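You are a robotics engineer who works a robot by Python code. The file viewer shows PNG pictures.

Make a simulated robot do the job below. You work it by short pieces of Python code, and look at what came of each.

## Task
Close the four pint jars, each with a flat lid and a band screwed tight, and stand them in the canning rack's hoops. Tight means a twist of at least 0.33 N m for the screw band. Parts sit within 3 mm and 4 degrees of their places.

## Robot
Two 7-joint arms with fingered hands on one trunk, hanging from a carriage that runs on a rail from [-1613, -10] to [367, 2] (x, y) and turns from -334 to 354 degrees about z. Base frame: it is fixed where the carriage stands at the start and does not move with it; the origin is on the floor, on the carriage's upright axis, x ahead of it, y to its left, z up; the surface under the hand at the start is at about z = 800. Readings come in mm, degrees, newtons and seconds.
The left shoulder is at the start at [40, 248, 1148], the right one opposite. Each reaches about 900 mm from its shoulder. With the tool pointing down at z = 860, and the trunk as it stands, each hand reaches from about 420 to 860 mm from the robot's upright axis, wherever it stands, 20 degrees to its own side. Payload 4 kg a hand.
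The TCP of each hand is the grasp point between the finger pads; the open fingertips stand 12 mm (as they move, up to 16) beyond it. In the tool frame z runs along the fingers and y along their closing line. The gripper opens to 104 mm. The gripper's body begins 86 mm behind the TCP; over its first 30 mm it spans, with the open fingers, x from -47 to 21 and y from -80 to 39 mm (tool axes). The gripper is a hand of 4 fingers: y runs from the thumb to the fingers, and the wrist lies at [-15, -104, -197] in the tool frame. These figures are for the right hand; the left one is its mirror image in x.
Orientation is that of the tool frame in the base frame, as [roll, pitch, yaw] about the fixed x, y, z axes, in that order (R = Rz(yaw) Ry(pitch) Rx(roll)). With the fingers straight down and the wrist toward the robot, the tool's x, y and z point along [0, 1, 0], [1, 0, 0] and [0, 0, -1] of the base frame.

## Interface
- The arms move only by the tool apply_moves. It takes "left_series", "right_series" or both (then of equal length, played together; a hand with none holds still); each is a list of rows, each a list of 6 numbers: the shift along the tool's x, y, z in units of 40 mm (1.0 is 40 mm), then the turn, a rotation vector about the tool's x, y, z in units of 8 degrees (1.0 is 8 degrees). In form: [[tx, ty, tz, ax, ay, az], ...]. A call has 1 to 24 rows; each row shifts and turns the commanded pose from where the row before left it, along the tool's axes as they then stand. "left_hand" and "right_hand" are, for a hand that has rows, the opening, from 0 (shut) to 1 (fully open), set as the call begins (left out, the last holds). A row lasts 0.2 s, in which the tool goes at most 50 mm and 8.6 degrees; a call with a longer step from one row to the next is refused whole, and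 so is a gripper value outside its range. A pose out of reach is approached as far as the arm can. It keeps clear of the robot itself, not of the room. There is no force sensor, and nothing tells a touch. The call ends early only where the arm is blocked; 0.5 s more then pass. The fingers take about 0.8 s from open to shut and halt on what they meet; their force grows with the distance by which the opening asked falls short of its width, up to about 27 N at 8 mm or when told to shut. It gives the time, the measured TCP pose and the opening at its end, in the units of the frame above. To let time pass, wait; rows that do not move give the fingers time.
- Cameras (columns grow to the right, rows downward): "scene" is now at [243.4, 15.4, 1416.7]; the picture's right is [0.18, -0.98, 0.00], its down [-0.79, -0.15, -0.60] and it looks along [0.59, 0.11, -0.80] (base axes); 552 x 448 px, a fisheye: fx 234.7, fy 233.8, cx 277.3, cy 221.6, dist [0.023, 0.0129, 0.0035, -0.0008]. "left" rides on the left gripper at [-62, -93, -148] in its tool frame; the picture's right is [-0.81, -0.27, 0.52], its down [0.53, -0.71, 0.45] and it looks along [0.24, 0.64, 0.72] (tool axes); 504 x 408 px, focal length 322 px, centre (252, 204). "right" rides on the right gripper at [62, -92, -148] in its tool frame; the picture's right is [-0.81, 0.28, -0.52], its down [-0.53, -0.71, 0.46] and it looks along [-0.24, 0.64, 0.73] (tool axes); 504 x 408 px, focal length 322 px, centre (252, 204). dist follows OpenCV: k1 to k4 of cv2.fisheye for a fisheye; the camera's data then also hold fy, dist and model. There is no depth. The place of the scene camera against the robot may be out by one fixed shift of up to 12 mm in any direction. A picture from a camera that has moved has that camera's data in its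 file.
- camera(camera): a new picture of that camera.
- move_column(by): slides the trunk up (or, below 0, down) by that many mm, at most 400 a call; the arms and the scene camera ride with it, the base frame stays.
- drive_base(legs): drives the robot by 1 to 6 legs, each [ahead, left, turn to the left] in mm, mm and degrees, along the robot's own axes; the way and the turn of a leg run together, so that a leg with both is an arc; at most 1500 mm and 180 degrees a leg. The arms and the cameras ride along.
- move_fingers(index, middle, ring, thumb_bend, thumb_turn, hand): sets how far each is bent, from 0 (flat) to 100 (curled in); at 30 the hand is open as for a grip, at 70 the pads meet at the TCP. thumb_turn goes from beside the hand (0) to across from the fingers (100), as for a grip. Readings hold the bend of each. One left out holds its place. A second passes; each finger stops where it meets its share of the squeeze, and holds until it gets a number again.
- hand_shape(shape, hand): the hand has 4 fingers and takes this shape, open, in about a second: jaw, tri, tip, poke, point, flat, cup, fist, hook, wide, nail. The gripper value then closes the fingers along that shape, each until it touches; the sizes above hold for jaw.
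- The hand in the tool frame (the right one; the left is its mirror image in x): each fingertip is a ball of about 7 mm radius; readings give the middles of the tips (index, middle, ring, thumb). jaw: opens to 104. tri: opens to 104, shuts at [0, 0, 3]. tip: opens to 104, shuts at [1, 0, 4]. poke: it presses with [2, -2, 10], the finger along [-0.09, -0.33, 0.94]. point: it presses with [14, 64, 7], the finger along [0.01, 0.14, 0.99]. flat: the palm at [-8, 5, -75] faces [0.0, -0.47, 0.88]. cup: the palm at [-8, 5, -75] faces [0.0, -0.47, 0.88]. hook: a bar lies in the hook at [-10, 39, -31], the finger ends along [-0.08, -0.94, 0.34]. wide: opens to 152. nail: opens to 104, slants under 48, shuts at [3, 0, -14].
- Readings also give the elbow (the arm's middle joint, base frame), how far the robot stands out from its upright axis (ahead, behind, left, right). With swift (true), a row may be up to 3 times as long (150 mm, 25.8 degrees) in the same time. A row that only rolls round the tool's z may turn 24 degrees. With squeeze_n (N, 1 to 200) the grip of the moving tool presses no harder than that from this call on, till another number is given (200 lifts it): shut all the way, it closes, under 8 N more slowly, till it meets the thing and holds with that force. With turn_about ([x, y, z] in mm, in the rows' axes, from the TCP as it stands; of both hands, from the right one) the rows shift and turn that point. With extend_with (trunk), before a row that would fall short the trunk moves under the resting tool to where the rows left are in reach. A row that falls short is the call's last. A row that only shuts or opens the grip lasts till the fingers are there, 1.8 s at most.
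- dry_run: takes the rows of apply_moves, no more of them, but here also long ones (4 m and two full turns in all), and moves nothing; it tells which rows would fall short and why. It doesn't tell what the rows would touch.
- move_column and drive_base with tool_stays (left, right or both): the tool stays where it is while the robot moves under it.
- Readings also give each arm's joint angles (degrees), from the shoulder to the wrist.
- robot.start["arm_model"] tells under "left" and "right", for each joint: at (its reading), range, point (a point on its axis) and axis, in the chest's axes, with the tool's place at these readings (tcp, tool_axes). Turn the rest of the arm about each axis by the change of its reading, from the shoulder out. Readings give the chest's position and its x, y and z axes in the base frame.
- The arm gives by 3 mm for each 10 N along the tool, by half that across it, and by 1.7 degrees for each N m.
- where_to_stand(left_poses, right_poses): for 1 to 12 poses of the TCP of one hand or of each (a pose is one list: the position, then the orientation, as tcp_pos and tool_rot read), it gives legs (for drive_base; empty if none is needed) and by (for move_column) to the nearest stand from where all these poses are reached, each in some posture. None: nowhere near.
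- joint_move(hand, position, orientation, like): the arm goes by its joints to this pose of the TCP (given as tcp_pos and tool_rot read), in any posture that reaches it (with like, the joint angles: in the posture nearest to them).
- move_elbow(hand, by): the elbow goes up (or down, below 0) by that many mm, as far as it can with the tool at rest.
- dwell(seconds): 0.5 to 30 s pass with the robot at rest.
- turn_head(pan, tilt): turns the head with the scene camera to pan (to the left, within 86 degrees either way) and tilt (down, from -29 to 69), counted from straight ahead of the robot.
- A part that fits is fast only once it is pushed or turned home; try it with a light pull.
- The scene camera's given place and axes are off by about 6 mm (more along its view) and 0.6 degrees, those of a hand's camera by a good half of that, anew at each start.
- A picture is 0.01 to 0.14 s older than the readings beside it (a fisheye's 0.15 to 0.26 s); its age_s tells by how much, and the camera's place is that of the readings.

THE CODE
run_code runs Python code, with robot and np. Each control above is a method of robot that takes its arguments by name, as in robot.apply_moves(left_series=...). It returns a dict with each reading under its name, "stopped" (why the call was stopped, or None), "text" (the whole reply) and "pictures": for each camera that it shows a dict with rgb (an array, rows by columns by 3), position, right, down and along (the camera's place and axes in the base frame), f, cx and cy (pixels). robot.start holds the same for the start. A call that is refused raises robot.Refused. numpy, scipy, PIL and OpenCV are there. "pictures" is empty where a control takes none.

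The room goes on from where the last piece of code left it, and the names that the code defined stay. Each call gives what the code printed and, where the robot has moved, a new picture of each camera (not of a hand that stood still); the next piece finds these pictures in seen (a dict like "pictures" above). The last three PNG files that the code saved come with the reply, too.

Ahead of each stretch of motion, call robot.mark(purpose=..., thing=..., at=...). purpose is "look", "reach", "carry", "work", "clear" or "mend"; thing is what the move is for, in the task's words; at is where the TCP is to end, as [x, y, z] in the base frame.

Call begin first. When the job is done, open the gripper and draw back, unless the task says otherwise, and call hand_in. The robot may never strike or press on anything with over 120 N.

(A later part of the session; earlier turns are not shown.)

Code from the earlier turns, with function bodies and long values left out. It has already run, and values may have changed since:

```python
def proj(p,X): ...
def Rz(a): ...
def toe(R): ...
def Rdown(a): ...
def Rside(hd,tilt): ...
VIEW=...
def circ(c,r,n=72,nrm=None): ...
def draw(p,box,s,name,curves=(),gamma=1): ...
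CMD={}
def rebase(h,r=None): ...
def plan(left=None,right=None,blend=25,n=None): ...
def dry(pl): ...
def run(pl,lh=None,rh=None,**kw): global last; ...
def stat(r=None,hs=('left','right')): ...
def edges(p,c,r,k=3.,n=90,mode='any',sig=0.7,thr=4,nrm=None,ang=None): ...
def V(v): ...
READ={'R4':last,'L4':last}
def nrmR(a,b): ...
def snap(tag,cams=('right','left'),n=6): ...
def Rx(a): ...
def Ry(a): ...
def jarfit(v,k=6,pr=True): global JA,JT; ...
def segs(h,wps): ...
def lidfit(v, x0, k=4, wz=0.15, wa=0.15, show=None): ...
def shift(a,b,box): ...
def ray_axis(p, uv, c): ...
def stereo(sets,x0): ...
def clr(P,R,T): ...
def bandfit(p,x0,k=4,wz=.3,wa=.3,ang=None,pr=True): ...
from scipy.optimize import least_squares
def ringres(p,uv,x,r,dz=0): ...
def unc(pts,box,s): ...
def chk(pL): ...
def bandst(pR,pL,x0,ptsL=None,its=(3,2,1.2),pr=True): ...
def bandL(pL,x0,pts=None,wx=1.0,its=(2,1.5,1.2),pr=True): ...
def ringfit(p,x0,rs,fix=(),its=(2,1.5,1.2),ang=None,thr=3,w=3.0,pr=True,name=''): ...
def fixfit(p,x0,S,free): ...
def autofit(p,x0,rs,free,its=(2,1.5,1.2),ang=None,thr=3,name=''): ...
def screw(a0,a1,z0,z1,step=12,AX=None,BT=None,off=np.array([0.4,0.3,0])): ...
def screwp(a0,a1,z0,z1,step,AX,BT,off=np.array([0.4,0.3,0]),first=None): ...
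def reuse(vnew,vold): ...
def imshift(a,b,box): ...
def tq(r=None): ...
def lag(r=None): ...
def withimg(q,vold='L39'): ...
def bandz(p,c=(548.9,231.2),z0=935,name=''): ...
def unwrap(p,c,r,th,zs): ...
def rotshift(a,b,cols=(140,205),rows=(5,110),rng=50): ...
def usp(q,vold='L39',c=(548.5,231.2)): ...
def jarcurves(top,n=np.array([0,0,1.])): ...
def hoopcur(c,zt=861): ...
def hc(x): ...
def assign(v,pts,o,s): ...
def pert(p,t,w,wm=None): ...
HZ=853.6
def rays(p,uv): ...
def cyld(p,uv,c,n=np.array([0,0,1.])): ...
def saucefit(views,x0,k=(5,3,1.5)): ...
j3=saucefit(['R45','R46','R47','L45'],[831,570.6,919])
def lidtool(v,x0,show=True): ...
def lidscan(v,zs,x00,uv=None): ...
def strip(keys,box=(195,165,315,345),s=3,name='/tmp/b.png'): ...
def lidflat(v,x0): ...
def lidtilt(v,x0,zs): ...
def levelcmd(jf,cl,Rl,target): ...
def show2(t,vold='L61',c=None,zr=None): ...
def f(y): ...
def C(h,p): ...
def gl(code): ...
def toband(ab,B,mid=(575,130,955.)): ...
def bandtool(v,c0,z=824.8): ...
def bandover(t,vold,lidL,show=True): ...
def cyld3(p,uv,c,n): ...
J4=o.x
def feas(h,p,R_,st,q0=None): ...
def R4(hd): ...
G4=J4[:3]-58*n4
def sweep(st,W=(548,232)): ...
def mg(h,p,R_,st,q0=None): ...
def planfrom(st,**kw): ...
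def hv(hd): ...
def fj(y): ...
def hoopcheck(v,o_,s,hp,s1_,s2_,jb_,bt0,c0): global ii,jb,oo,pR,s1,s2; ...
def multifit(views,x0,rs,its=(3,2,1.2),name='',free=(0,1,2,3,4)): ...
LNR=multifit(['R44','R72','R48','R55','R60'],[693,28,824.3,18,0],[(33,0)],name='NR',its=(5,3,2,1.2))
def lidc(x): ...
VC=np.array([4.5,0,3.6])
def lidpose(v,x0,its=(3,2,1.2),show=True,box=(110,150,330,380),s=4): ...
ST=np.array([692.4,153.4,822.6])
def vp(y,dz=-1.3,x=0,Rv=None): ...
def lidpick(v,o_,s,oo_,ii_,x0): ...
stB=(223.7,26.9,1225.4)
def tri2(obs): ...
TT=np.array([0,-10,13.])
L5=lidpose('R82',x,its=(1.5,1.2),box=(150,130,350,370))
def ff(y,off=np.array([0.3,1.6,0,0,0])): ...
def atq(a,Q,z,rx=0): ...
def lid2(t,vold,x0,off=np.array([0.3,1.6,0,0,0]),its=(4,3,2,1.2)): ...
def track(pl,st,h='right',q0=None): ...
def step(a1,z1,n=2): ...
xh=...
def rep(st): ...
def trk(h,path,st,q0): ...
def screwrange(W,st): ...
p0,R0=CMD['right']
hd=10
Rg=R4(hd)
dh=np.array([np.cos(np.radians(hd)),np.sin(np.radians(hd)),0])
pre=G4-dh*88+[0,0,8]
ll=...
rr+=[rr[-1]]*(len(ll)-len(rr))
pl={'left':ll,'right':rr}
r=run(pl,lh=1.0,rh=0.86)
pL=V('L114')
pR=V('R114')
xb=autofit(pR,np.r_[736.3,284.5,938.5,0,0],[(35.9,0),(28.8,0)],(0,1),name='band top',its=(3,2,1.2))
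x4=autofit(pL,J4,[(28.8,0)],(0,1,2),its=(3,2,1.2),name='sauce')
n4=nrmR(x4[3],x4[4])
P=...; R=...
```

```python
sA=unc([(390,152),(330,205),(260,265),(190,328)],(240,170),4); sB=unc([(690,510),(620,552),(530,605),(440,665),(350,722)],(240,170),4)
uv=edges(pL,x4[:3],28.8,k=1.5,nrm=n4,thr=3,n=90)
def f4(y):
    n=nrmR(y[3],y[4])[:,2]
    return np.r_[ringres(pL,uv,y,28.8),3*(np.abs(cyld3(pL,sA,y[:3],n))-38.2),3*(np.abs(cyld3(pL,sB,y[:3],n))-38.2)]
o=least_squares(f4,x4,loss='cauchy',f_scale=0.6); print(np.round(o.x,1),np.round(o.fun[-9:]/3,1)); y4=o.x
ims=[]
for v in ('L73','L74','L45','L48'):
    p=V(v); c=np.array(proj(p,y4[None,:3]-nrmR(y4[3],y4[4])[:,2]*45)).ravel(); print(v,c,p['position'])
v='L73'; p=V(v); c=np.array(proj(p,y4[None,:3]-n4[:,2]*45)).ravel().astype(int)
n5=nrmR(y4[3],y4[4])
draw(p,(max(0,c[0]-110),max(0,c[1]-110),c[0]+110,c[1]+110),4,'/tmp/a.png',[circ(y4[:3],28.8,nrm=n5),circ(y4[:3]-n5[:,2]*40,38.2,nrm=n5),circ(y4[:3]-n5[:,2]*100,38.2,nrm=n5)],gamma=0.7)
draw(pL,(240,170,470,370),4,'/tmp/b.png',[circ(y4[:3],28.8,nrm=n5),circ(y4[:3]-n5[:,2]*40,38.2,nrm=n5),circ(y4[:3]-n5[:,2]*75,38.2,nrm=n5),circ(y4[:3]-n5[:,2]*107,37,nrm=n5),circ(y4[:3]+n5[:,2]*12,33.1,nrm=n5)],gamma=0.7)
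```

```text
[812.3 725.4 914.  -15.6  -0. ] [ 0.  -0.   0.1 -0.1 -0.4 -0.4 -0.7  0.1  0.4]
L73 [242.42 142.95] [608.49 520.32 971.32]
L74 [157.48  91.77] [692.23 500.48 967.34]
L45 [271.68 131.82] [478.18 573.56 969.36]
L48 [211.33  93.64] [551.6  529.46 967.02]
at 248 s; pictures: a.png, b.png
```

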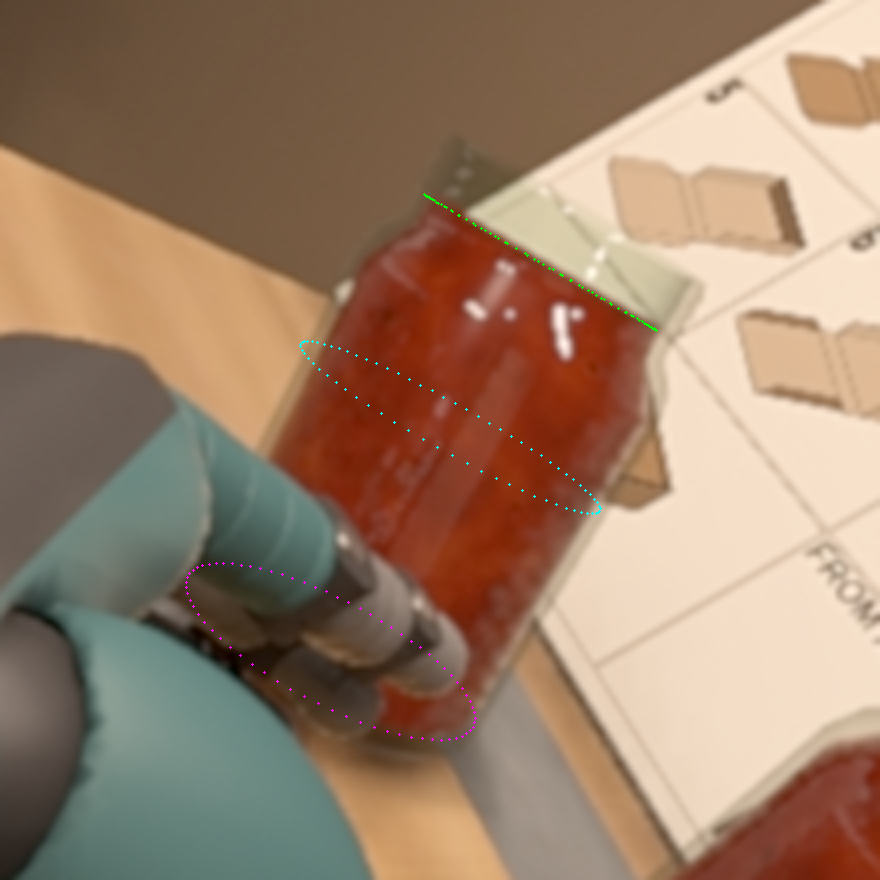

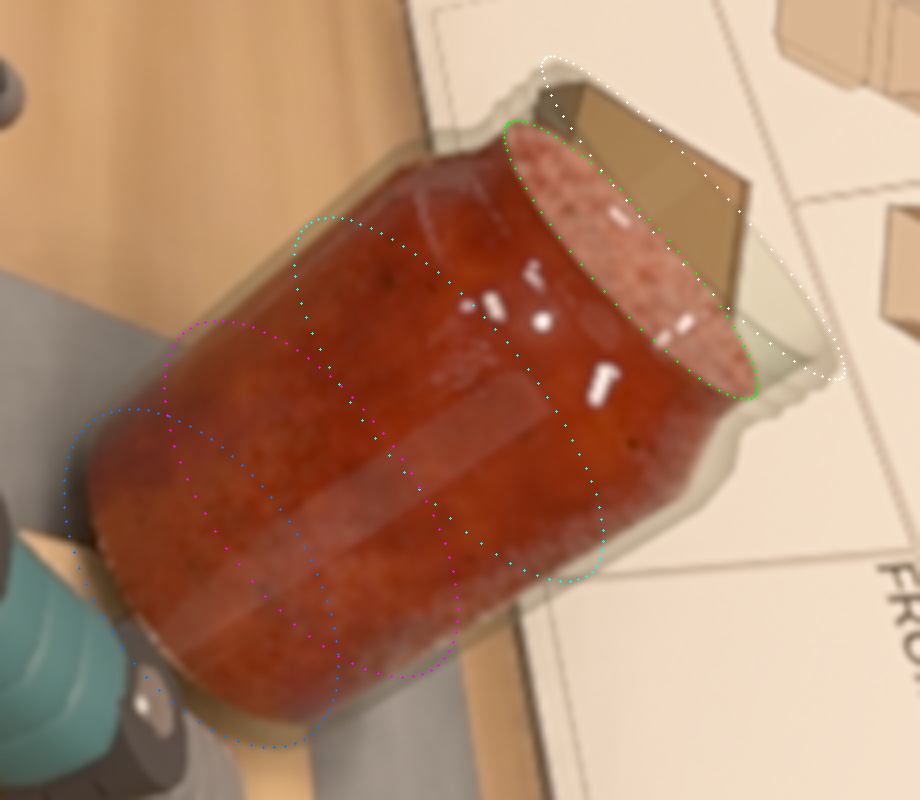

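```python
n5=nrmR(y4[3],y4[4]); Rg=n5@Rside(hd,18)
G=y4[:3]-56*n5[:,2]-1.0*dh
cl,Rl=CMD['left']; e=np.array([-1.0,0.5,1.0])
robot.mark(purpose='reach',thing='jar 4',at=[float(v) for v in G])
pl=plan(left=[(G-e-dh*50+[0,0,2],Rg),(G-e-dh*6,Rg)],n=4); pl['left'].append((G-e,Rg))
r=run(pl); stat(r,['left'])
snap('115',cams=('left',))
pL=V('L115'); P,R=VIEW['L115'][1]['tool']
x=autofit(pL,y4,[(28.8,0)],(0,1,2),its=(3,2,1.2),name='sauce'); print(R.T@(x[:3]-P), R.T@(x[:3]-56*n5[:,2]-P),R.T@(y4[:3]-56*n5[:,2]-P))
draw(pL,(120,100,440,400),3,'/tmp/a.png',[circ(x[:3],28.8,nrm=n5),circ(x[:3]-n5[:,2]*40,38.2,nrm=n5),circ(x[:3]-n5[:,2]*75,38.2,nrm=n5)],gamma=0.7)
```

```text
t 249.9 stopped None chest [223.2, 0.7, 1225.3]
left pos [810.7 711.1 861.2] rot [-142.1, 64.8, -134.4] err [-1.68  1.38  2.12] [ 0.26 -0.31  0.17] w 96.8
   q [49.0, 12.1, -14.4, 30.8, -23.1, -19.7, 137.3] elbow [353.3, 413.5, 1038.8]
   tips [[-4.7, 53.7, 4.5], [10.9, 58.1, 4.5], [26.8, 59.8, -0.5], [-0.5, -59.1, 1.9]] bend [32.0, 31.0, 30.0, 34.0, 97.0]
sauce [814.41 725.91 914.73 -15.59  -0.04] inl 97 of 110
[-54.17  -0.52 -13.22] [-0.79 -0.68  3.72] [ 0.62 -0.58  1.96]
at 251 s; pictures: scene, left, a.png
```

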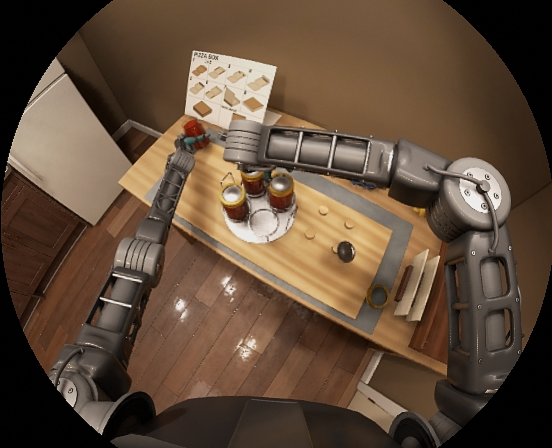

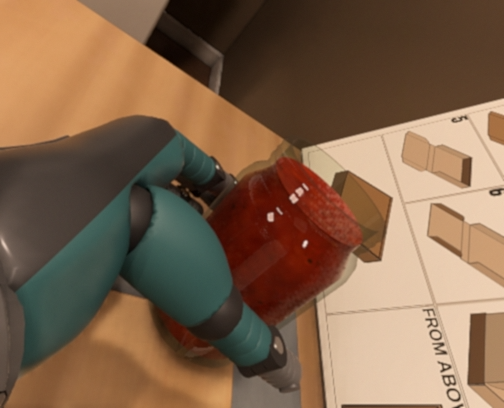

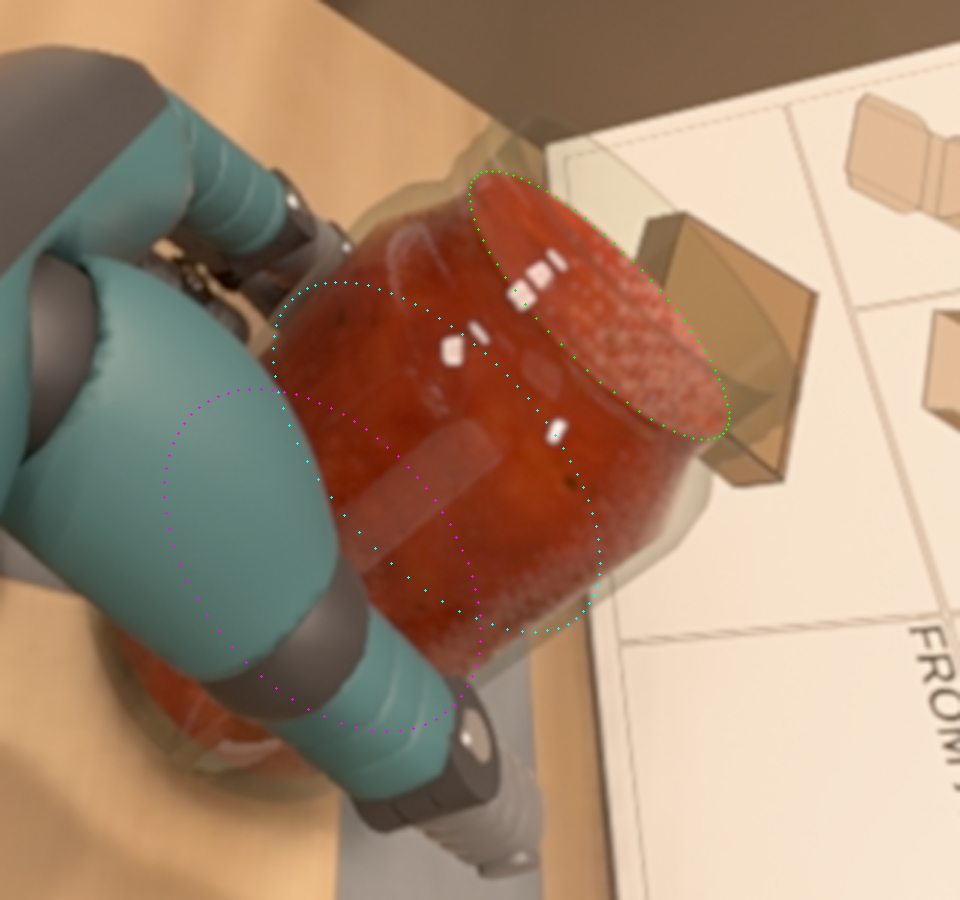

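```python
cl,Rl=CMD['left']
r=run({'left':[(cl,Rl)]},lh=0,squeeze_n=200); stat(r,['left'])
snap('116',cams=('left',))
JT=np.array([-54.2,-2,-13.2]); JA=np.array([0.,0.])
jf=jarfit('L116')
```

```text
t 254.3 stopped None chest [223.3, 0.7, 1225.3]
left pos [812.2 711.1 860.9] rot [-141.9, 64.9, -134.3] err [-0.18  1.38  1.82] [ 0.27 -0.44  0.09] w 76.1
   q [48.9, 12.2, -14.5, 30.9, -22.8, -19.5, 137.0] elbow [353.3, 413.5, 1038.8]
   tips [[-6.3, 48.6, 5.6], [11.5, 43.3, 3.6], [27.6, 46.6, 0.2], [0.5, -42.5, 3.7]] bend [36.0, 42.0, 41.0, 47.0, 99.0]
L116 sauce tool [-53.84   0.97 -11.71] axis [-54.51   0.24 -17.65] n 46 /60 | world [815.51 727.67 913.4 ] tilt deg [-0.44 15.43]
at 254 s; pictures: scene, left
```

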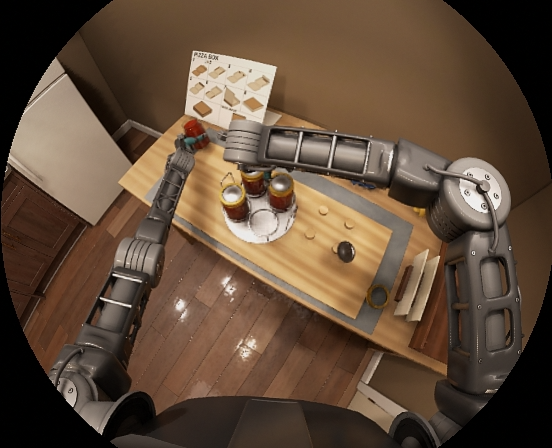

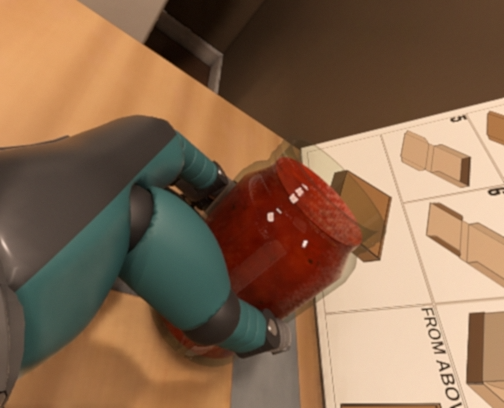

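```python
for k in ('L4','L5','L48','L49','L50','L60','L74','L75','L76','L90','L114','L115','L116'):
    if k in READ: print(k,READ[k]['left_fingertips'],READ[k]['left_bend'],READ[k]['left_grip_width'])
strip(['L115','L116','L75','L76'],box=(130,110,300,400),s=3,name='/tmp/a.png')
r_=robot.camera(camera='left'); print({k:v for k,v in r_.items() if 'left_f' in k or 'left_b' in k})
```

```text
L4 [[-6.2, 58.0, 3.6], [10.6, 59.2, 3.5], [28.5, 59.5, -0.2], [0.2, -58.6, 1.8]] [30.0, 30.0, 30.0, 30.0, 97.0] 103.7
L5 [[-6.1, 41.4, 3.9], [11.1, 43.1, 3.6], [27.7, 41.9, -0.7], [0.0, -43.9, 4.0]] [44.0, 43.0, 44.0, 38.0, 99.0] 77.8
L48 [[-5.6, 58.3, 3.2], [11.5, 58.8, 4.1], [27.0, 58.9, 0.6], [-0.6, -60.0, 0.5]] [30.0, 30.0, 30.0, 34.0, 97.0] 98.4
L49 [[-5.5, 43.1, 3.9], [11.2, 44.1, 4.1], [27.3, 43.2, 0.1], [-0.2, -41.9, 3.2]] [42.0, 41.0, 43.0, 46.0, 99.0] 70.6
L50 [[-4.8, 42.9, 4.4], [11.2, 44.1, 4.1], [28.6, 43.4, 0.0], [-0.2, -41.9, 3.2]] [42.0, 41.0, 43.0, 48.0, 99.0] 68.9
L60 [[-4.9, 43.4, 3.9], [10.8, 44.3, 3.7], [28.6, 43.4, 0.0], [0.8, -42.4, 1.8]] [42.0, 41.0, 43.0, 50.0, 100.0] 64.1
L74 [[-5.8, 55.2, 4.4], [10.9, 56.4, 3.5], [26.7, 57.3, 0.1], [-0.1, -56.8, 2.2]] [32.0, 32.0, 32.0, 9.0, 98.0] 97.2
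L75 [[-6.8, 43.2, 3.8], [11.6, 42.1, 4.6], [27.5, 39.8, 0.5], [-0.1, -55.2, 2.8]] [43.0, 43.0, 45.0, 34.0, 98.0] 81.1
L76 [[-5.3, 40.2, 4.4], [11.8, 39.7, 3.8], [28.0, 38.8, -0.9], [1.5, -46.9, 4.0]] [45.0, 45.0, 46.0, 36.0, 99.0] 76.8
L90 [[-4.3, 39.3, 3.7], [10.6, 38.8, 3.9], [28.3, 38.7, -0.3], [1.5, -46.9, 4.0]] [45.0, 45.0, 46.0, 37.0, 99.0] 75.5
L114 [[-4.7, 53.7, 4.5], [10.9, 58.1, 4.5], [26.8, 59.8, -0.5], [-0.5, -59.1, 1.9]] [32.0, 31.0, 30.0, 34.0, 97.0] 96.8
L115 [[-4.7, 53.7, 4.5], [10.9, 58.1, 4.5], [26.8, 59.8, -0.5], [-0.5, -59.1, 1.9]] [32.0, 31.0, 30.0, 34.0, 97.0] 96.8
L116 [[-6.3, 48.6, 5.6], [11.5, 43.3, 3.6], [27.6, 46.6, 0.2], [0.5, -42.5, 3.7]] [36.0, 42.0, 41.0, 47.0, 99.0] 76.1
{}
at 254 s; pictures: none, as the robot has not moved
```

```python
last=robot.dwell(seconds=0.6); stat(last,['left'])
snap('117',cams=('left',)); jf=jarfit('L117')
strip(['L115','L116','L117','L76'],box=(130,110,300,400),s=3,name='/tmp/a.png')
```

```text
t 254.9 stopped None chest [223.4, 0.7, 1225.3]
left pos [812.2 711.1 860.9] rot [-142.1, 64.7, -134.4] err [-0.18  1.38  1.82] [ 0.18 -0.24  0.17] w 75.1
   q [48.9, 12.2, -14.5, 31.0, -22.9, -19.6, 137.1] elbow [353.3, 413.5, 1038.8]
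   tips [[-4.5, 48.4, 5.6], [11.5, 43.3, 3.6], [27.1, 44.8, 0.3], [0.5, -42.5, 3.7]] bend [36.0, 42.0, 41.0, 47.0, 99.0]
L117 sauce tool [-53.83   1.02 -11.65] axis [-54.5    0.24 -17.68] n 46 /60 | world [815.53 727.66 913.18] tilt deg [-0.37 15.44]
at 255 s; pictures: scene
```

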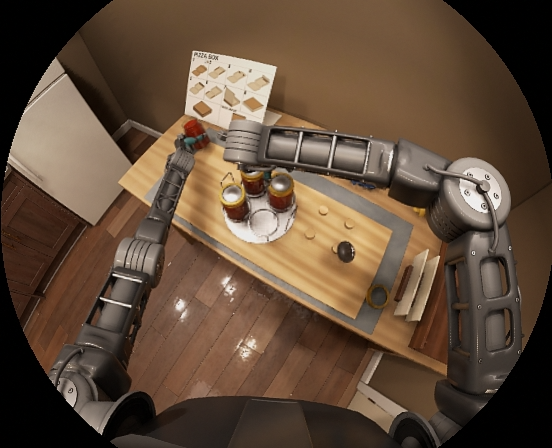

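```python
strip(['L115','L117','L76'],box=(140,110,280,250),s=4,name='/tmp/a.png')
print(last['text'])
```

```text
t: 254.9
left_tcp_pos: [812.2, 711.1, 860.9]
left_tool_rot: [-142.1, 64.7, -134.4]
left_grip_width: 75.1
left_shape: jaw
left_bend: [36.0, 42.0, 41.0, 47.0, 99.0]
left_fingertips: [[-4.5, 48.4, 5.6], [11.5, 43.3, 3.6], [27.1, 44.8, 0.3], [0.5, -42.5, 3.7]]
left_joint angles: [48.9, 12.2, -14.5, 31.0, -22.9, -19.6, 137.1]
left_elbow: [353.3, 413.5, 1038.8]
right_tcp_pos: [737.4, 284.1, 991.2]
right_tool_rot: [179.4, -0.4, 75.0]
right_grip_width: 89.5
right_shape: tri
right_bend: [36.0, 35.0, 95.0, 36.0, 98.0]
right_fingertips: [[8.7, 52.0, 3.5], [-8.9, 52.2, 4.3], [-25.0, -7.0, -55.3], [-0.5, -52.5, 3.0]]
right_joint angles: [97.7, 4.0, -105.4, 79.0, -113.2, 93.7, -62.4]
right_elbow: [657.6, -47.7, 1261.3]
trunk travel left (down, up): [-428.0, 335.0]
robot x, y, heading: [225.4, 4.2, 26.8]
stands out: [875.0, 94.0, 446.0, 315.0]
chest position: [223.4, 0.7, 1225.3]
chest axes: [[0.8916, 0.4529, 0.0001], [-0.4529, 0.8916, -0.0001], [-0.0001, 0.0001, 1.0]]
head pan, tilt: [5.0, 66.0]
at 255 s; pictures: a.png
```

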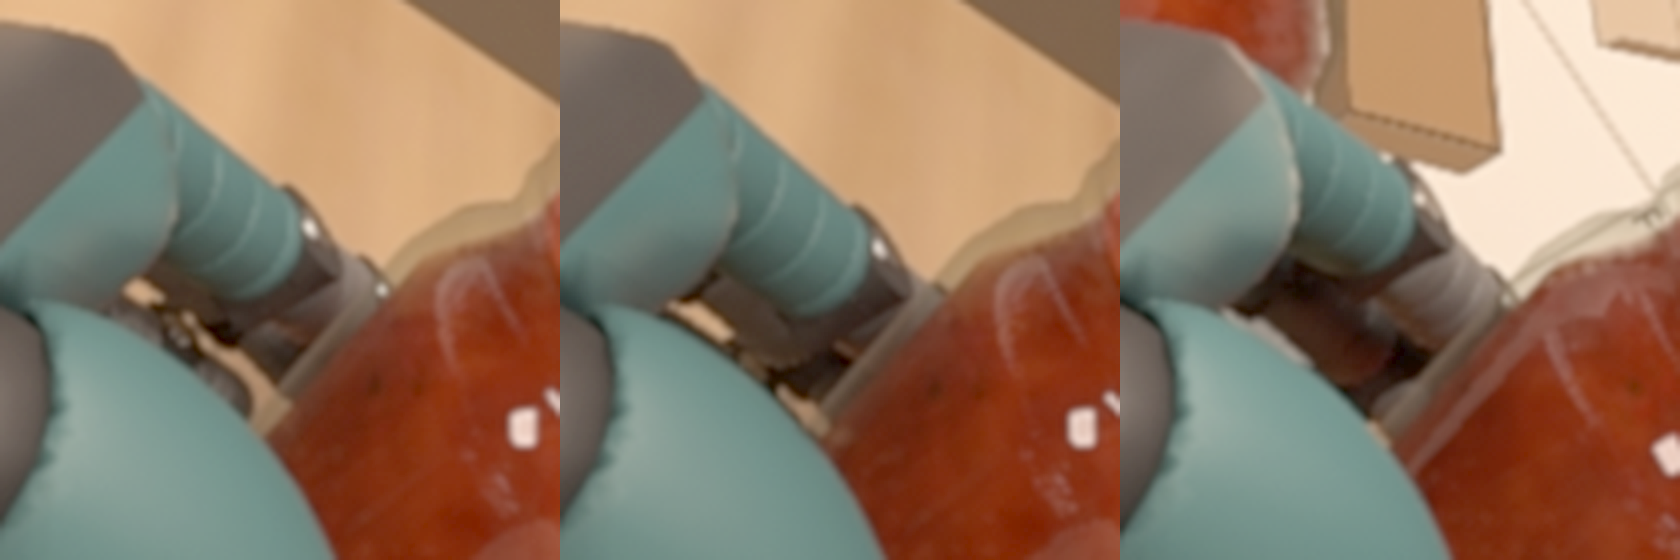

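```python
cl,Rl=CMD['left']
pu,Ru=levelcmd(jf,cl,Rl,[800,700,962])
print(pu,toe(Ru))
robot.mark(purpose='carry',thing='jar 4',at=[float(v) for v in pu])
pl=plan(left=[(cl+[0,0,16],Rl),(pu,Ru)],n=5); pl['left']=[(cl+[0,0,4],Rl)]+pl['left']
r=run(pl); stat(r,['left'])
snap('118',cams=('left',)); jf=jarfit('L118')
```

```text
[796.49 697.11 905.09] [-179.72   71.65 -169.69]
t 257.3 stopped None chest [222.9, 0.3, 1225.5]
left pos [796.2 697.8 908.3] rot [-179.4, 72.0, -168.9] err [-0.29  0.69  3.21] [-0.03 -0.36  0.49] w 72.5
   q [38.9, 14.6, -15.7, 51.4, -40.9, -27.1, 144.6] elbow [310.7, 406.0, 998.4]
   tips [[-4.8, 47.2, 5.5], [11.4, 45.1, 4.2], [27.1, 44.8, 0.3], [1.4, -41.7, 3.1]] bend [36.0, 41.0, 41.0, 48.0, 100.0]
L118 sauce tool [-52.66   0.95 -10.23] axis [-55.13  -0.84 -15.57] n 56 /60 | world [801.3  700.63 960.88] tilt deg [ 2.33 -0.21]
at 257 s; pictures: scene, left
```

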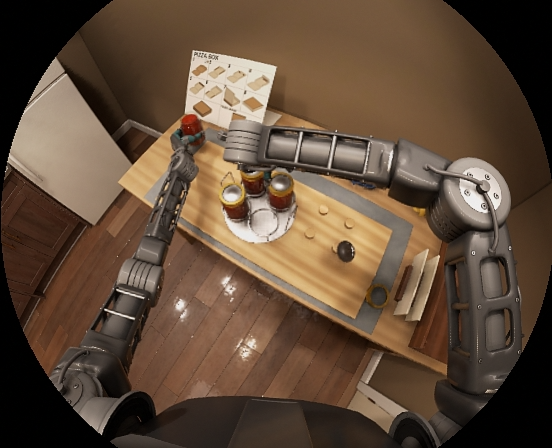

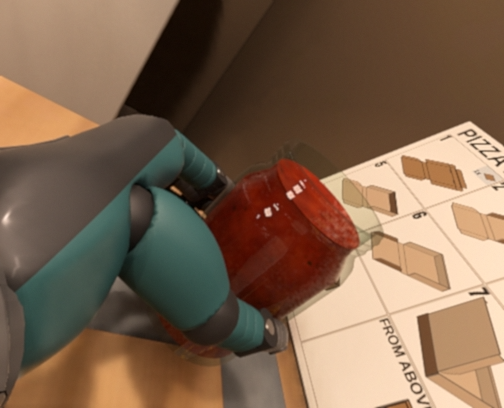

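```python
cl,Rl=CMD['left']
_,Rlev=levelcmd(jf,cl,Rl,jf[0])
Rh=lambda h_: Rz(h_-10)@Rlev
pl=plan(left=[(np.array([660,640,905.]),Rh(6)),(np.array([535,520,900.]),Rh(-3)),(np.array([520,380,892.]),Rh(-10)),(np.array([536,252,882.]),Rh(-16))],n=18,blend=50)
print(dry(pl)); track(pl,stB,'left')
robot.mark(purpose='carry',thing='jar 4',at=[536,252,882.])
r=run(pl); stat(r)
snap('119',cams=('left',)); jf=jarfit('L119')
```

```text
every row is in reach
left fingertips at the last pose, as now bent (base frame): [[556.0, 296.0, 884.0], [549.0, 295.0, 868.0], [541.0, 298.0, 855.0], [527.0, 211.0, 880.0]]
  q [-43.  -1. -19. 128. -53. -14. 121.] err 0.3 0.0 elbow [-22. 135. 967.] min y 135 margin 14
t 261.3 stopped None chest [223.0, 0.8, 1225.3]
left pos [536.3 251.7 882.6] rot [-177.0, 74.1, 167.4] err [ 0.3 -0.3  0.6] [-0.17 -0.17  0.49] w 69.2
   q [-37.0, 12.2, -26.0, 128.4, -65.8, -26.6, 143.0] elbow [-29.7, 214.0, 952.8]
   tips [[-5.2, 47.7, 6.0], [11.9, 46.2, 3.8], [27.4, 45.9, 0.2], [0.7, -41.1, 3.1]] bend [36.0, 40.0, 41.0, 49.0, 100.0]
right pos [735.8 283.4 990.3] rot [179.4, -0.4, 75.0] err [-1.18  1.34  0.8 ] [ 0.13  0.02 -0.  ] w 89.5
   q [97.7, 4.0, -105.4, 79.1, -113.2, 93.8, -62.3] elbow [657.6, -47.7, 1261.3]
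   tips [[8.7, 52.0, 3.5], [-8.9, 52.2, 4.3], [-25.0, -7.0, -55.3], [-0.5, -52.5, 3.0]] bend [36.0, 35.0, 95.0, 36.0, 98.0]
L119 sauce tool [-52.84   1.84  -8.26] axis [-55.5   -0.64 -14.23] n 58 /60 | world [542.73 252.93 935.71] tilt deg [ 1.44 -0.24]
at 261 s; pictures: scene, left
```

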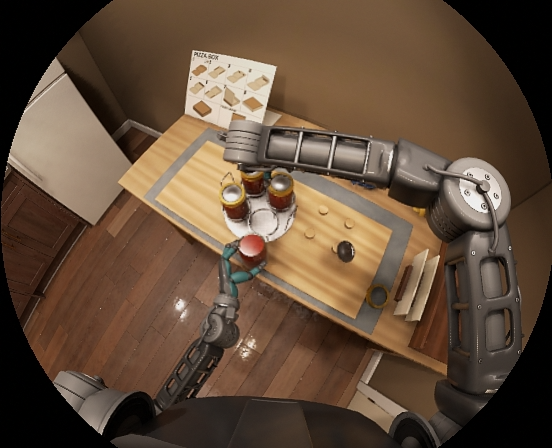

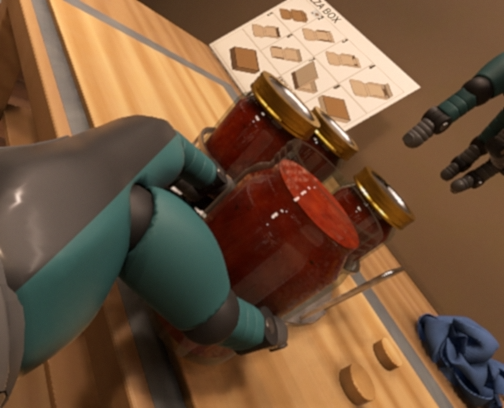

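```python
robot.mark(purpose='carry',thing='jar 4',at=[554,170,882.])
last=robot.drive_base(legs=[[-31,13,-13.8]]); print(last['text'])
rebase('left'); rebase('right')
snap('120'); jf=jarfit('L120')
```

```text
t: 262.9
left_tcp_pos: [553.4, 169.6, 882.1]
left_tool_rot: [-177.3, 74.2, 153.0]
left_grip_width: 69.1
left_shape: jaw
left_bend: [36.0, 40.0, 41.0, 50.0, 99.0]
left_fingertips: [[-5.2, 47.7, 6.0], [11.6, 45.5, 3.9], [28.1, 45.0, -0.5], [0.3, -41.8, 3.2]]
left_joint angles: [-37.0, 12.3, -25.9, 128.4, -65.7, -26.4, 143.0]
left_elbow: [-5.7, 267.2, 951.3]
right_tcp_pos: [754.9, 153.5, 991.1]
right_tool_rot: [179.5, -0.4, 61.2]
right_grip_width: 89.5
right_shape: tri
right_bend: [36.0, 35.0, 95.0, 36.0, 98.0]
right_fingertips: [[8.7, 52.0, 3.5], [-8.9, 52.2, 4.3], [-25.0, -7.0, -55.3], [-0.5, -52.5, 3.0]]
right_joint angles: [97.7, 4.0, -105.4, 79.1, -113.2, 93.8, -62.3]
right_elbow: [600.3, -155.9, 1261.4]
trunk travel left (down, up): [-427.0, 336.0]
robot x, y, heading: [190.1, 2.3, 13.1]
stands out: [641.0, 209.0, 373.0, 315.0]
chest position: [189.9, 0.9, 1224.3]
chest axes: [[0.974, 0.2266, -0.0003], [-0.2266, 0.974, -0.0001], [0.0003, 0.0002, 1.0]]
head pan, tilt: [5.0, 66.0]
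L120 sauce tool [-52.88   1.64  -8.97] axis [-55.49  -0.22 -14.25] n 57 /60 | world [559.02 169.51 934.79] tilt deg [ 1.46 -0.21]
at 263 s; pictures: scene, right, left
```

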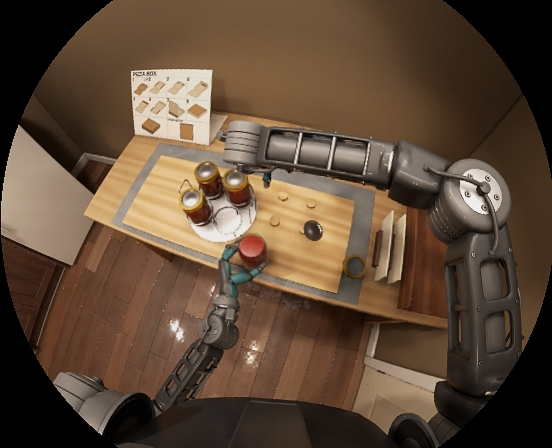

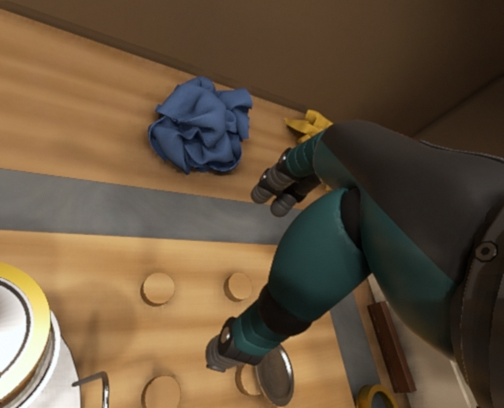

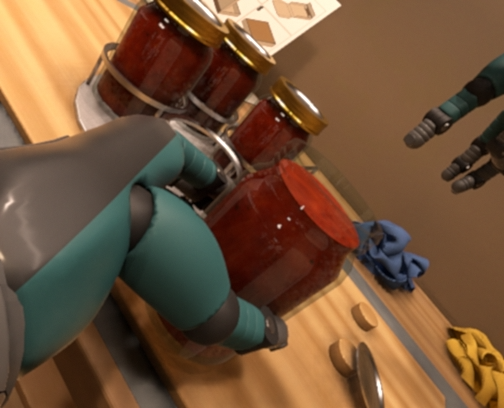

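```python
stC=(189.9,13.1,1224.3)
for k in READ:
    if k[0]=='R' and k[1:].isdigit() and 77<=int(k[1:])<=90:
        r_=READ[k]; print(k,r_['right_tcp_pos'],r_['right_tool_rot'],[r_['right_fingertips'][i] for i in (0,1,3)])
print('ST',ST,'VC',VC,'TT',TT,'LNR',LNR)
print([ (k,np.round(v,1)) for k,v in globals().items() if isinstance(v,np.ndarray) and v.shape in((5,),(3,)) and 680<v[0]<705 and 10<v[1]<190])
pR=V('R120'); pL=V('L120')
n_=nrmR(LNR[3],LNR[4])
draw(pR,(200,320,330,408),7,'/tmp/a.png',[circ(LNR[:3],32.8,nrm=n_),circ([692.7,60,822.6],16)],gamma=0.7)
draw(pL,(300,320,420,408),7,'/tmp/b.png',[circ(LNR[:3],32.8,nrm=n_),circ([692.7,60,822.6],16)],gamma=0.7)
```

```text
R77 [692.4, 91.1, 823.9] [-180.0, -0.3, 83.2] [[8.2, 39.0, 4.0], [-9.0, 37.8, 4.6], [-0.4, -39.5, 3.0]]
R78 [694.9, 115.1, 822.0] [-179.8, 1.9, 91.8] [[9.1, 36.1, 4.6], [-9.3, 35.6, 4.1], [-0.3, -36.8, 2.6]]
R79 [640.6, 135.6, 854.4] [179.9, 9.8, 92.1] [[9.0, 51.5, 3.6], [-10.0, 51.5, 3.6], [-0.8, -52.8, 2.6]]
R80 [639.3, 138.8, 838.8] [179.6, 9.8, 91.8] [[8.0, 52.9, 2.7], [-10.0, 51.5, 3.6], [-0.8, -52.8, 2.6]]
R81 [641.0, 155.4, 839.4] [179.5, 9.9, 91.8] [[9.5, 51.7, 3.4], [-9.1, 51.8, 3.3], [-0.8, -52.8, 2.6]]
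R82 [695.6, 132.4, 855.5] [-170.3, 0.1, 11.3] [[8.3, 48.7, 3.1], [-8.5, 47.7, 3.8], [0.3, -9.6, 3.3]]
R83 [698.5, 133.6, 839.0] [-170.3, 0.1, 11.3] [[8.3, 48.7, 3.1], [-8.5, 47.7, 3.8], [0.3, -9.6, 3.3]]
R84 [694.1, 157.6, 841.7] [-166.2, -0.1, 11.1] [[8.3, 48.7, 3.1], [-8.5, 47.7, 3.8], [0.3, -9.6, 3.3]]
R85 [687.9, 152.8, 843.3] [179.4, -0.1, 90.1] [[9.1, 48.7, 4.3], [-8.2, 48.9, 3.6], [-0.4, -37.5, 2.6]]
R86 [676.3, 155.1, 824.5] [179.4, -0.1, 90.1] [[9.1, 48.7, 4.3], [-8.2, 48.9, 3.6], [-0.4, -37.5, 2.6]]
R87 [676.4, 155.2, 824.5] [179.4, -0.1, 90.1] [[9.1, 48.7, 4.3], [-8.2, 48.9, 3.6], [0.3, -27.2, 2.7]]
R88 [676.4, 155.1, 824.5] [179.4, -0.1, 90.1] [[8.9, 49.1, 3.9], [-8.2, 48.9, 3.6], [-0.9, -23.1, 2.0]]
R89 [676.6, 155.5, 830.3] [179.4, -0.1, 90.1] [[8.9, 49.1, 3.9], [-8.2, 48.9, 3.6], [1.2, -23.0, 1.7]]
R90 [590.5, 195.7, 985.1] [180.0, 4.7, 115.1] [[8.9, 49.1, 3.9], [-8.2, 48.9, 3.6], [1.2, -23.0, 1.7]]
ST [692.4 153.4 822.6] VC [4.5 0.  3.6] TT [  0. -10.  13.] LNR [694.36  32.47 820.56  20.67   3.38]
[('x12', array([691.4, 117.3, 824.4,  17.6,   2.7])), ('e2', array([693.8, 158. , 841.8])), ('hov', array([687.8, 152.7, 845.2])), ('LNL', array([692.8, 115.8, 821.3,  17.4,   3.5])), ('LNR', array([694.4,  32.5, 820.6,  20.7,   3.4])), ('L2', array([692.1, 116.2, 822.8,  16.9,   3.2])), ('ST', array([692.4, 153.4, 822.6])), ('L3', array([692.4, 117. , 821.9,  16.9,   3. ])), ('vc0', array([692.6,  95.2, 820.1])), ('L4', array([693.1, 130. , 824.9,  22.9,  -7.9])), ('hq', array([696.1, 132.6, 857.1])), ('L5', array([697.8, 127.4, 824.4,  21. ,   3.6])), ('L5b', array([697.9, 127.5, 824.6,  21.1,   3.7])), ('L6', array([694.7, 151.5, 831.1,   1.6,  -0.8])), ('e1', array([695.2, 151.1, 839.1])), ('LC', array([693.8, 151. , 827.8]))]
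at 263 s; pictures: a.png, b.png
```

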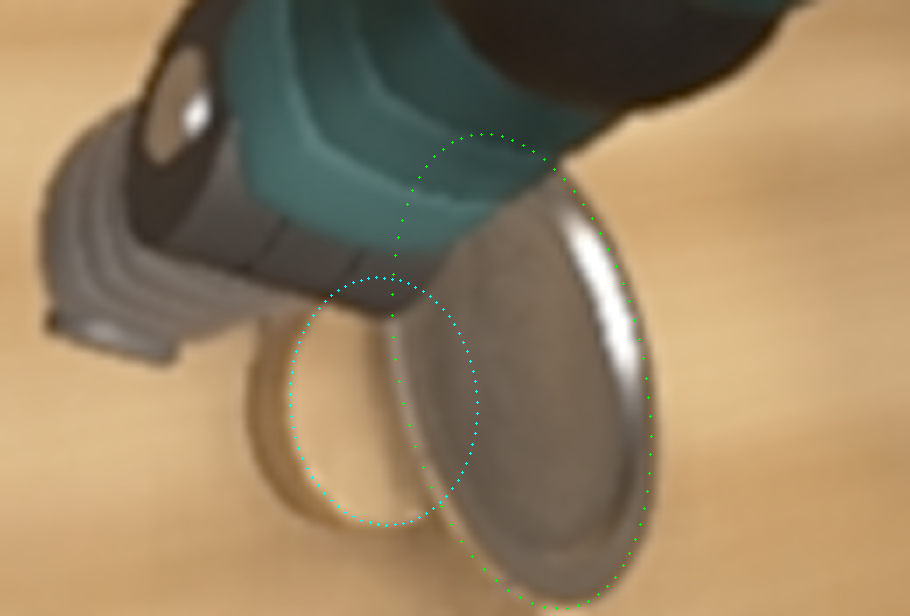

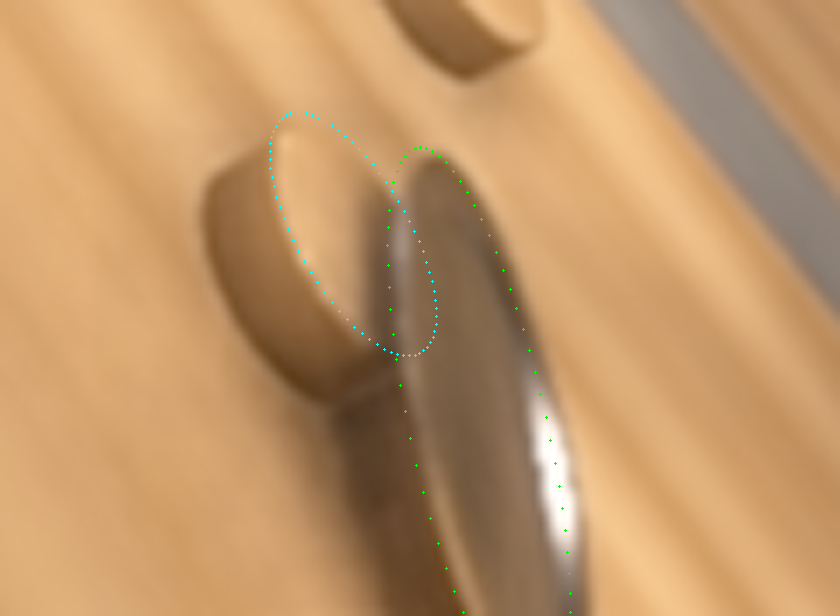

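```python
cl,Rl=CMD['left']
pl1,Rl1=levelcmd(jf,cl,Rl,[558,169,917.8])
ST=np.array([692.7,59.5,822.6]); u=np.r_[ST[:2]-LNR[:2],0]; u/=np.linalg.norm(u); aN=np.degrees(np.arctan2(u[1],u[0]))-180; w=np.array([u[1],-u[0],0]); print(aN,u,w)
Rn=Rdown(aN)@Rx(10)
hq=ST-20.6*u+1.6*w; hq[2]=856.5
pl=plan(left=[(pl1+[0,0,3],Rl1),(pl1,Rl1)],right=[(np.array([720,80,930.]),Rdown(-65)@Rx(6)),(hq+[0,0,15],Rn),(hq,Rn)])
print(len(pl['right']),dry(pl)); track(pl,stC)
robot.mark(purpose='mend',thing='flat lid for jar 4',at=[float(v) for v in hq])
r=run(pl,rh=0.78); stat(r)
last=robot.move_fingers(thumb_bend=69,thumb_turn=100,hand='right'); print(last['right_fingertips'])
snap('121'); jf=jarfit('L121')
pR=V('R121')
x=autofit(pR,np.r_[LNR[:2]+[0,1],822.5,LNR[3:]],[(32.8,0),(27.8,0)],(0,1,3,4),its=(4,3,2,1.2),name='lid')
n_=nrmR(x[3],x[4])
draw(pR,(130,170,330,400),4,'/tmp/a.png',[circ(x[:3],32.8,nrm=n_),circ(x[:3],27.8,nrm=n_),circ(ST,16)],gamma=0.65)
strip(['R121','R82'],box=(130,170,330,400),s=4,name='/tmp/b.png')
```

```text
-86.48532047682913 [-0.06  1.    0.  ] [1.   0.06 0.  ]
9 every row is in reach
left fingertips at the last pose, as now bent (base frame): [[584.0, 208.0, 868.0], [577.0, 208.0, 852.0], [570.0, 212.0, 838.0], [536.0, 132.0, 864.0]]
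right fingertips at the last pose, as now bent (base frame): [[709.0, -12.0, 844.0], [691.0, -13.0, 844.0], [672.0, 33.0, 912.0], [694.0, 90.0, 863.0]]
  q [  91.   13. -116.   85.  -91.   91.   -9.] err 0.0 0.0 elbow [ 610. -207. 1218.] min y -207 margin 22
t 266.0 stopped None chest [189.8, 1.0, 1224.6]
left pos [552.7 170.  865.5] rot [-178.8, 75.3, 151.8] err [-1.03  1.11  0.52] [0.05 0.31 0.25] w 69.1
   q [-36.4, 12.7, -26.0, 124.7, -74.4, -25.1, 153.0] elbow [-5.6, 272.0, 951.1]
   tips [[-5.2, 47.7, 6.0], [11.3, 45.3, 4.6], [28.2, 44.1, 0.3], [1.2, -41.2, 3.4]] bend [36.0, 40.0, 42.0, 50.0, 100.0]
right pos [697.8  37.1 856.6] rot [-169.9, 0.0, 3.4] err [ 2.24 -1.94  0.1 ] [ 0.1   0.01 -0.11] w 81.7
   q [83.9, 16.3, -106.2, 84.9, -99.2, 98.3, -9.7] elbow [608.4, -220.4, 1180.6]
   tips [[9.2, 47.7, 4.3], [-9.5, 47.2, 3.9], [-25.0, -7.0, -55.3], [0.3, -48.0, 3.0]] bend [38.0, 39.0, 95.0, 39.0, 99.0]
[[9.2, 47.7, 4.3], [-9.5, 47.2, 3.9], [-25.0, -7.0, -55.3], [-0.4, -9.3, 3.5]]
L121 sauce tool [-53.06   1.38  -9.29] axis [-55.41  -0.26 -14.58] n 58 /60 | world [557.92 169.16 918.88] tilt deg [-0.04  0.03]
lid [694.29  33.23 822.5   19.03   0.18] inl 74 of 108
at 267 s; pictures: scene, right, left, a.png, b.png
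```

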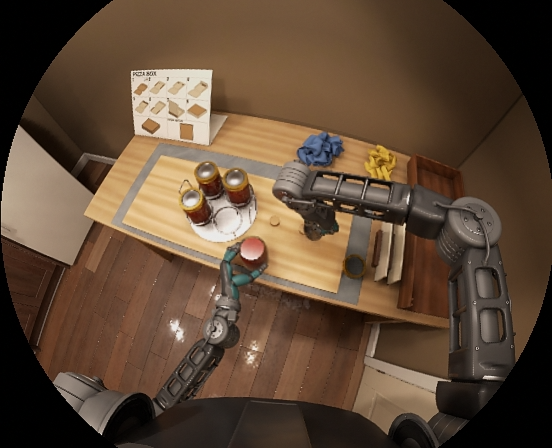

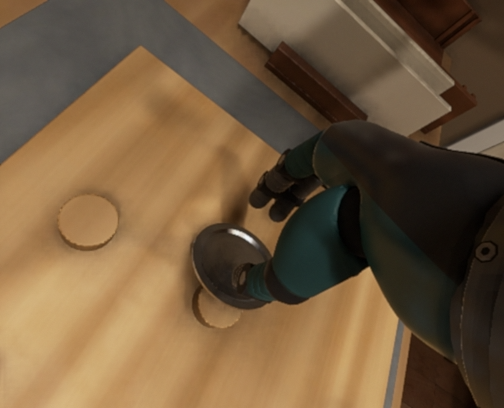

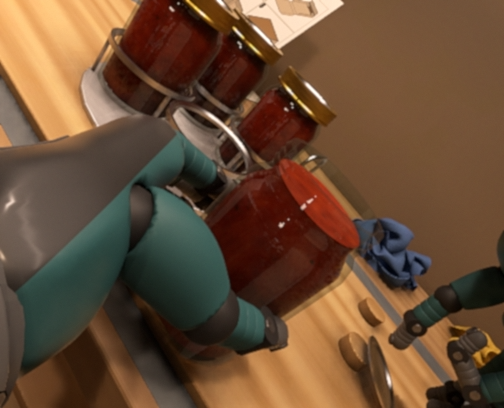

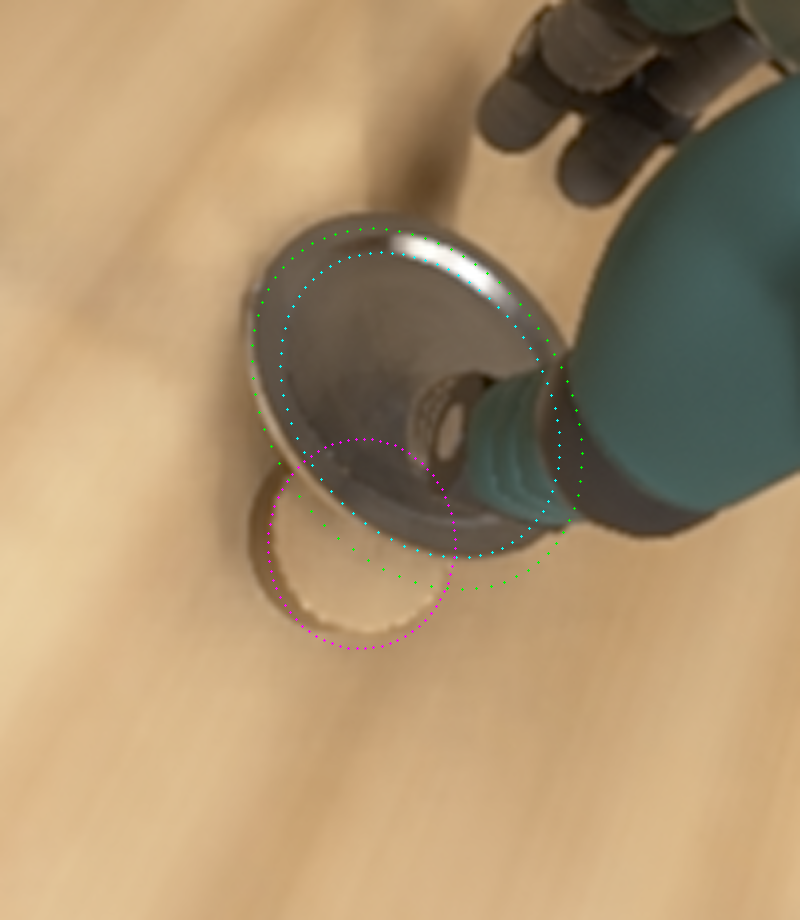

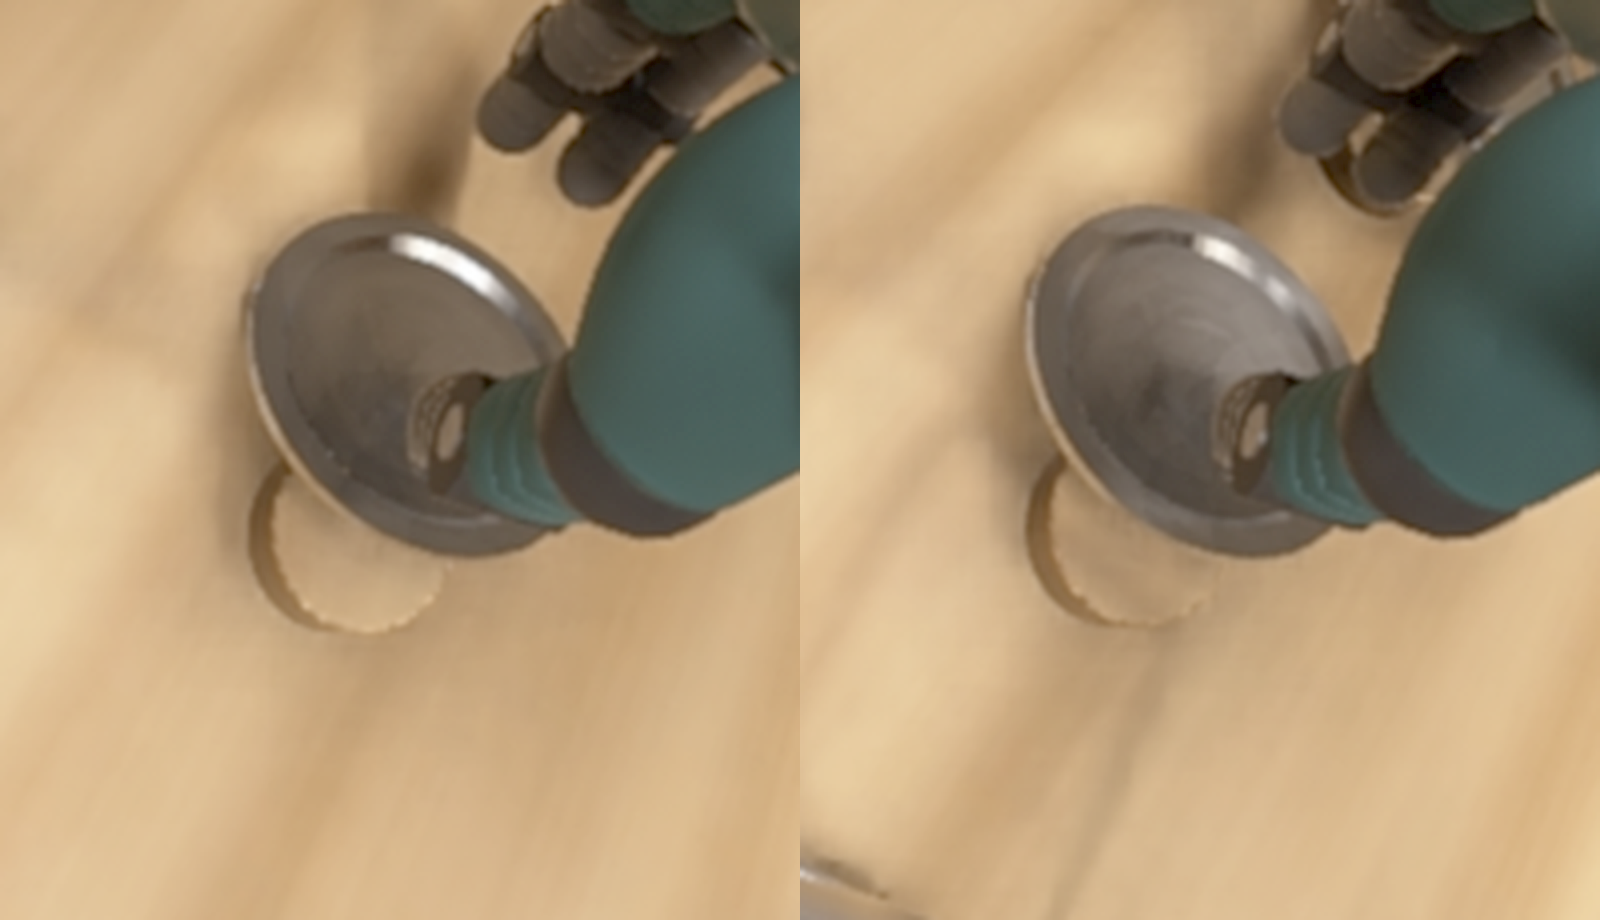

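```python
res={}
for v,lp,sp,x0 in [('R121',[(375,212),(320,222),(275,260),(253,320),(262,390),(300,465),(360,525),(430,553),(490,555),(430,222),(490,255),(540,310)],[(290,472),(273,520),(280,570),(310,615),(360,632),(410,620),(442,580)],np.r_[694.3,31,824,21,3]),
                   ('R82',[(355,205),(305,215),(258,252),(232,315),(240,380),(278,455),(335,520),(405,550),(470,553),(410,215),(470,250),(520,305)],[(268,465),(252,515),(258,565),(288,608),(335,626),(385,615),(415,575)],L5)]:
    p=V(v); P,R=VIEW[v][1]['tool']
    x,fun=fixfit(p,np.r_[x0[:2],824.4,x0[3:]],[(unc(lp,(130,170),4),32.8,0)],(0,1,3,4))
    x=autofit(p,x,[(32.8,0),(27.8,0)],(0,1,3,4),its=(1.5,1.2),name=v)
    s_,fun=fixfit(p,np.r_[x[0],x[1]+27,822.6,0,0],[(unc(sp,(130,170),4),15.5,0)],(0,1))
    print(' stand',s_[:2],np.round(fun,1),'P',P,'lid tool',R.T@(x[:3]-P),'stand tool',R.T@(s_[:3]-P)); res[v]=(x,s_,P,R)
P83,R83=VIEW['R83'][1]['tool']; P84,R84=VIEW['R84'][1]['tool']
x,s_,_,_=res['R82']; print('at R83: lid',R83.T@(x[:3]-P83),'stand',R83.T@(s_[:3]-P83),' R84 stand',R84.T@(s_[:3]-P84))
```

```text
R121 [696.16  29.88 824.4   20.76   3.31] inl 140 of 152
 stand [693.37  57.85] [-0.1 -0.1  0.2 -0.2  0.2 -0.5 -0. ] P [698.2   37.57 856.86] lid tool [-2.55 13.1  30.65] stand tool [ -3.67 -14.25  37.31]
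R82 [697.84 127.39 824.4   21.02   3.65] inl 165 of 183
 stand [691.52 153.8 ] [-0.1  0.2  0.  -0.2  0.1 -0.   1.6] P [695.33 132.95 855.59] lid tool [ 1.42 11.12 29.74] stand tool [  0.37 -15.33  36.08]
at R83: lid [-1.9   8.18 13.14] stand [ -2.94 -18.26  19.51]  R84 stand [-2.96  8.23 18.11]
at 267 s; pictures: none, as the robot has not moved
```

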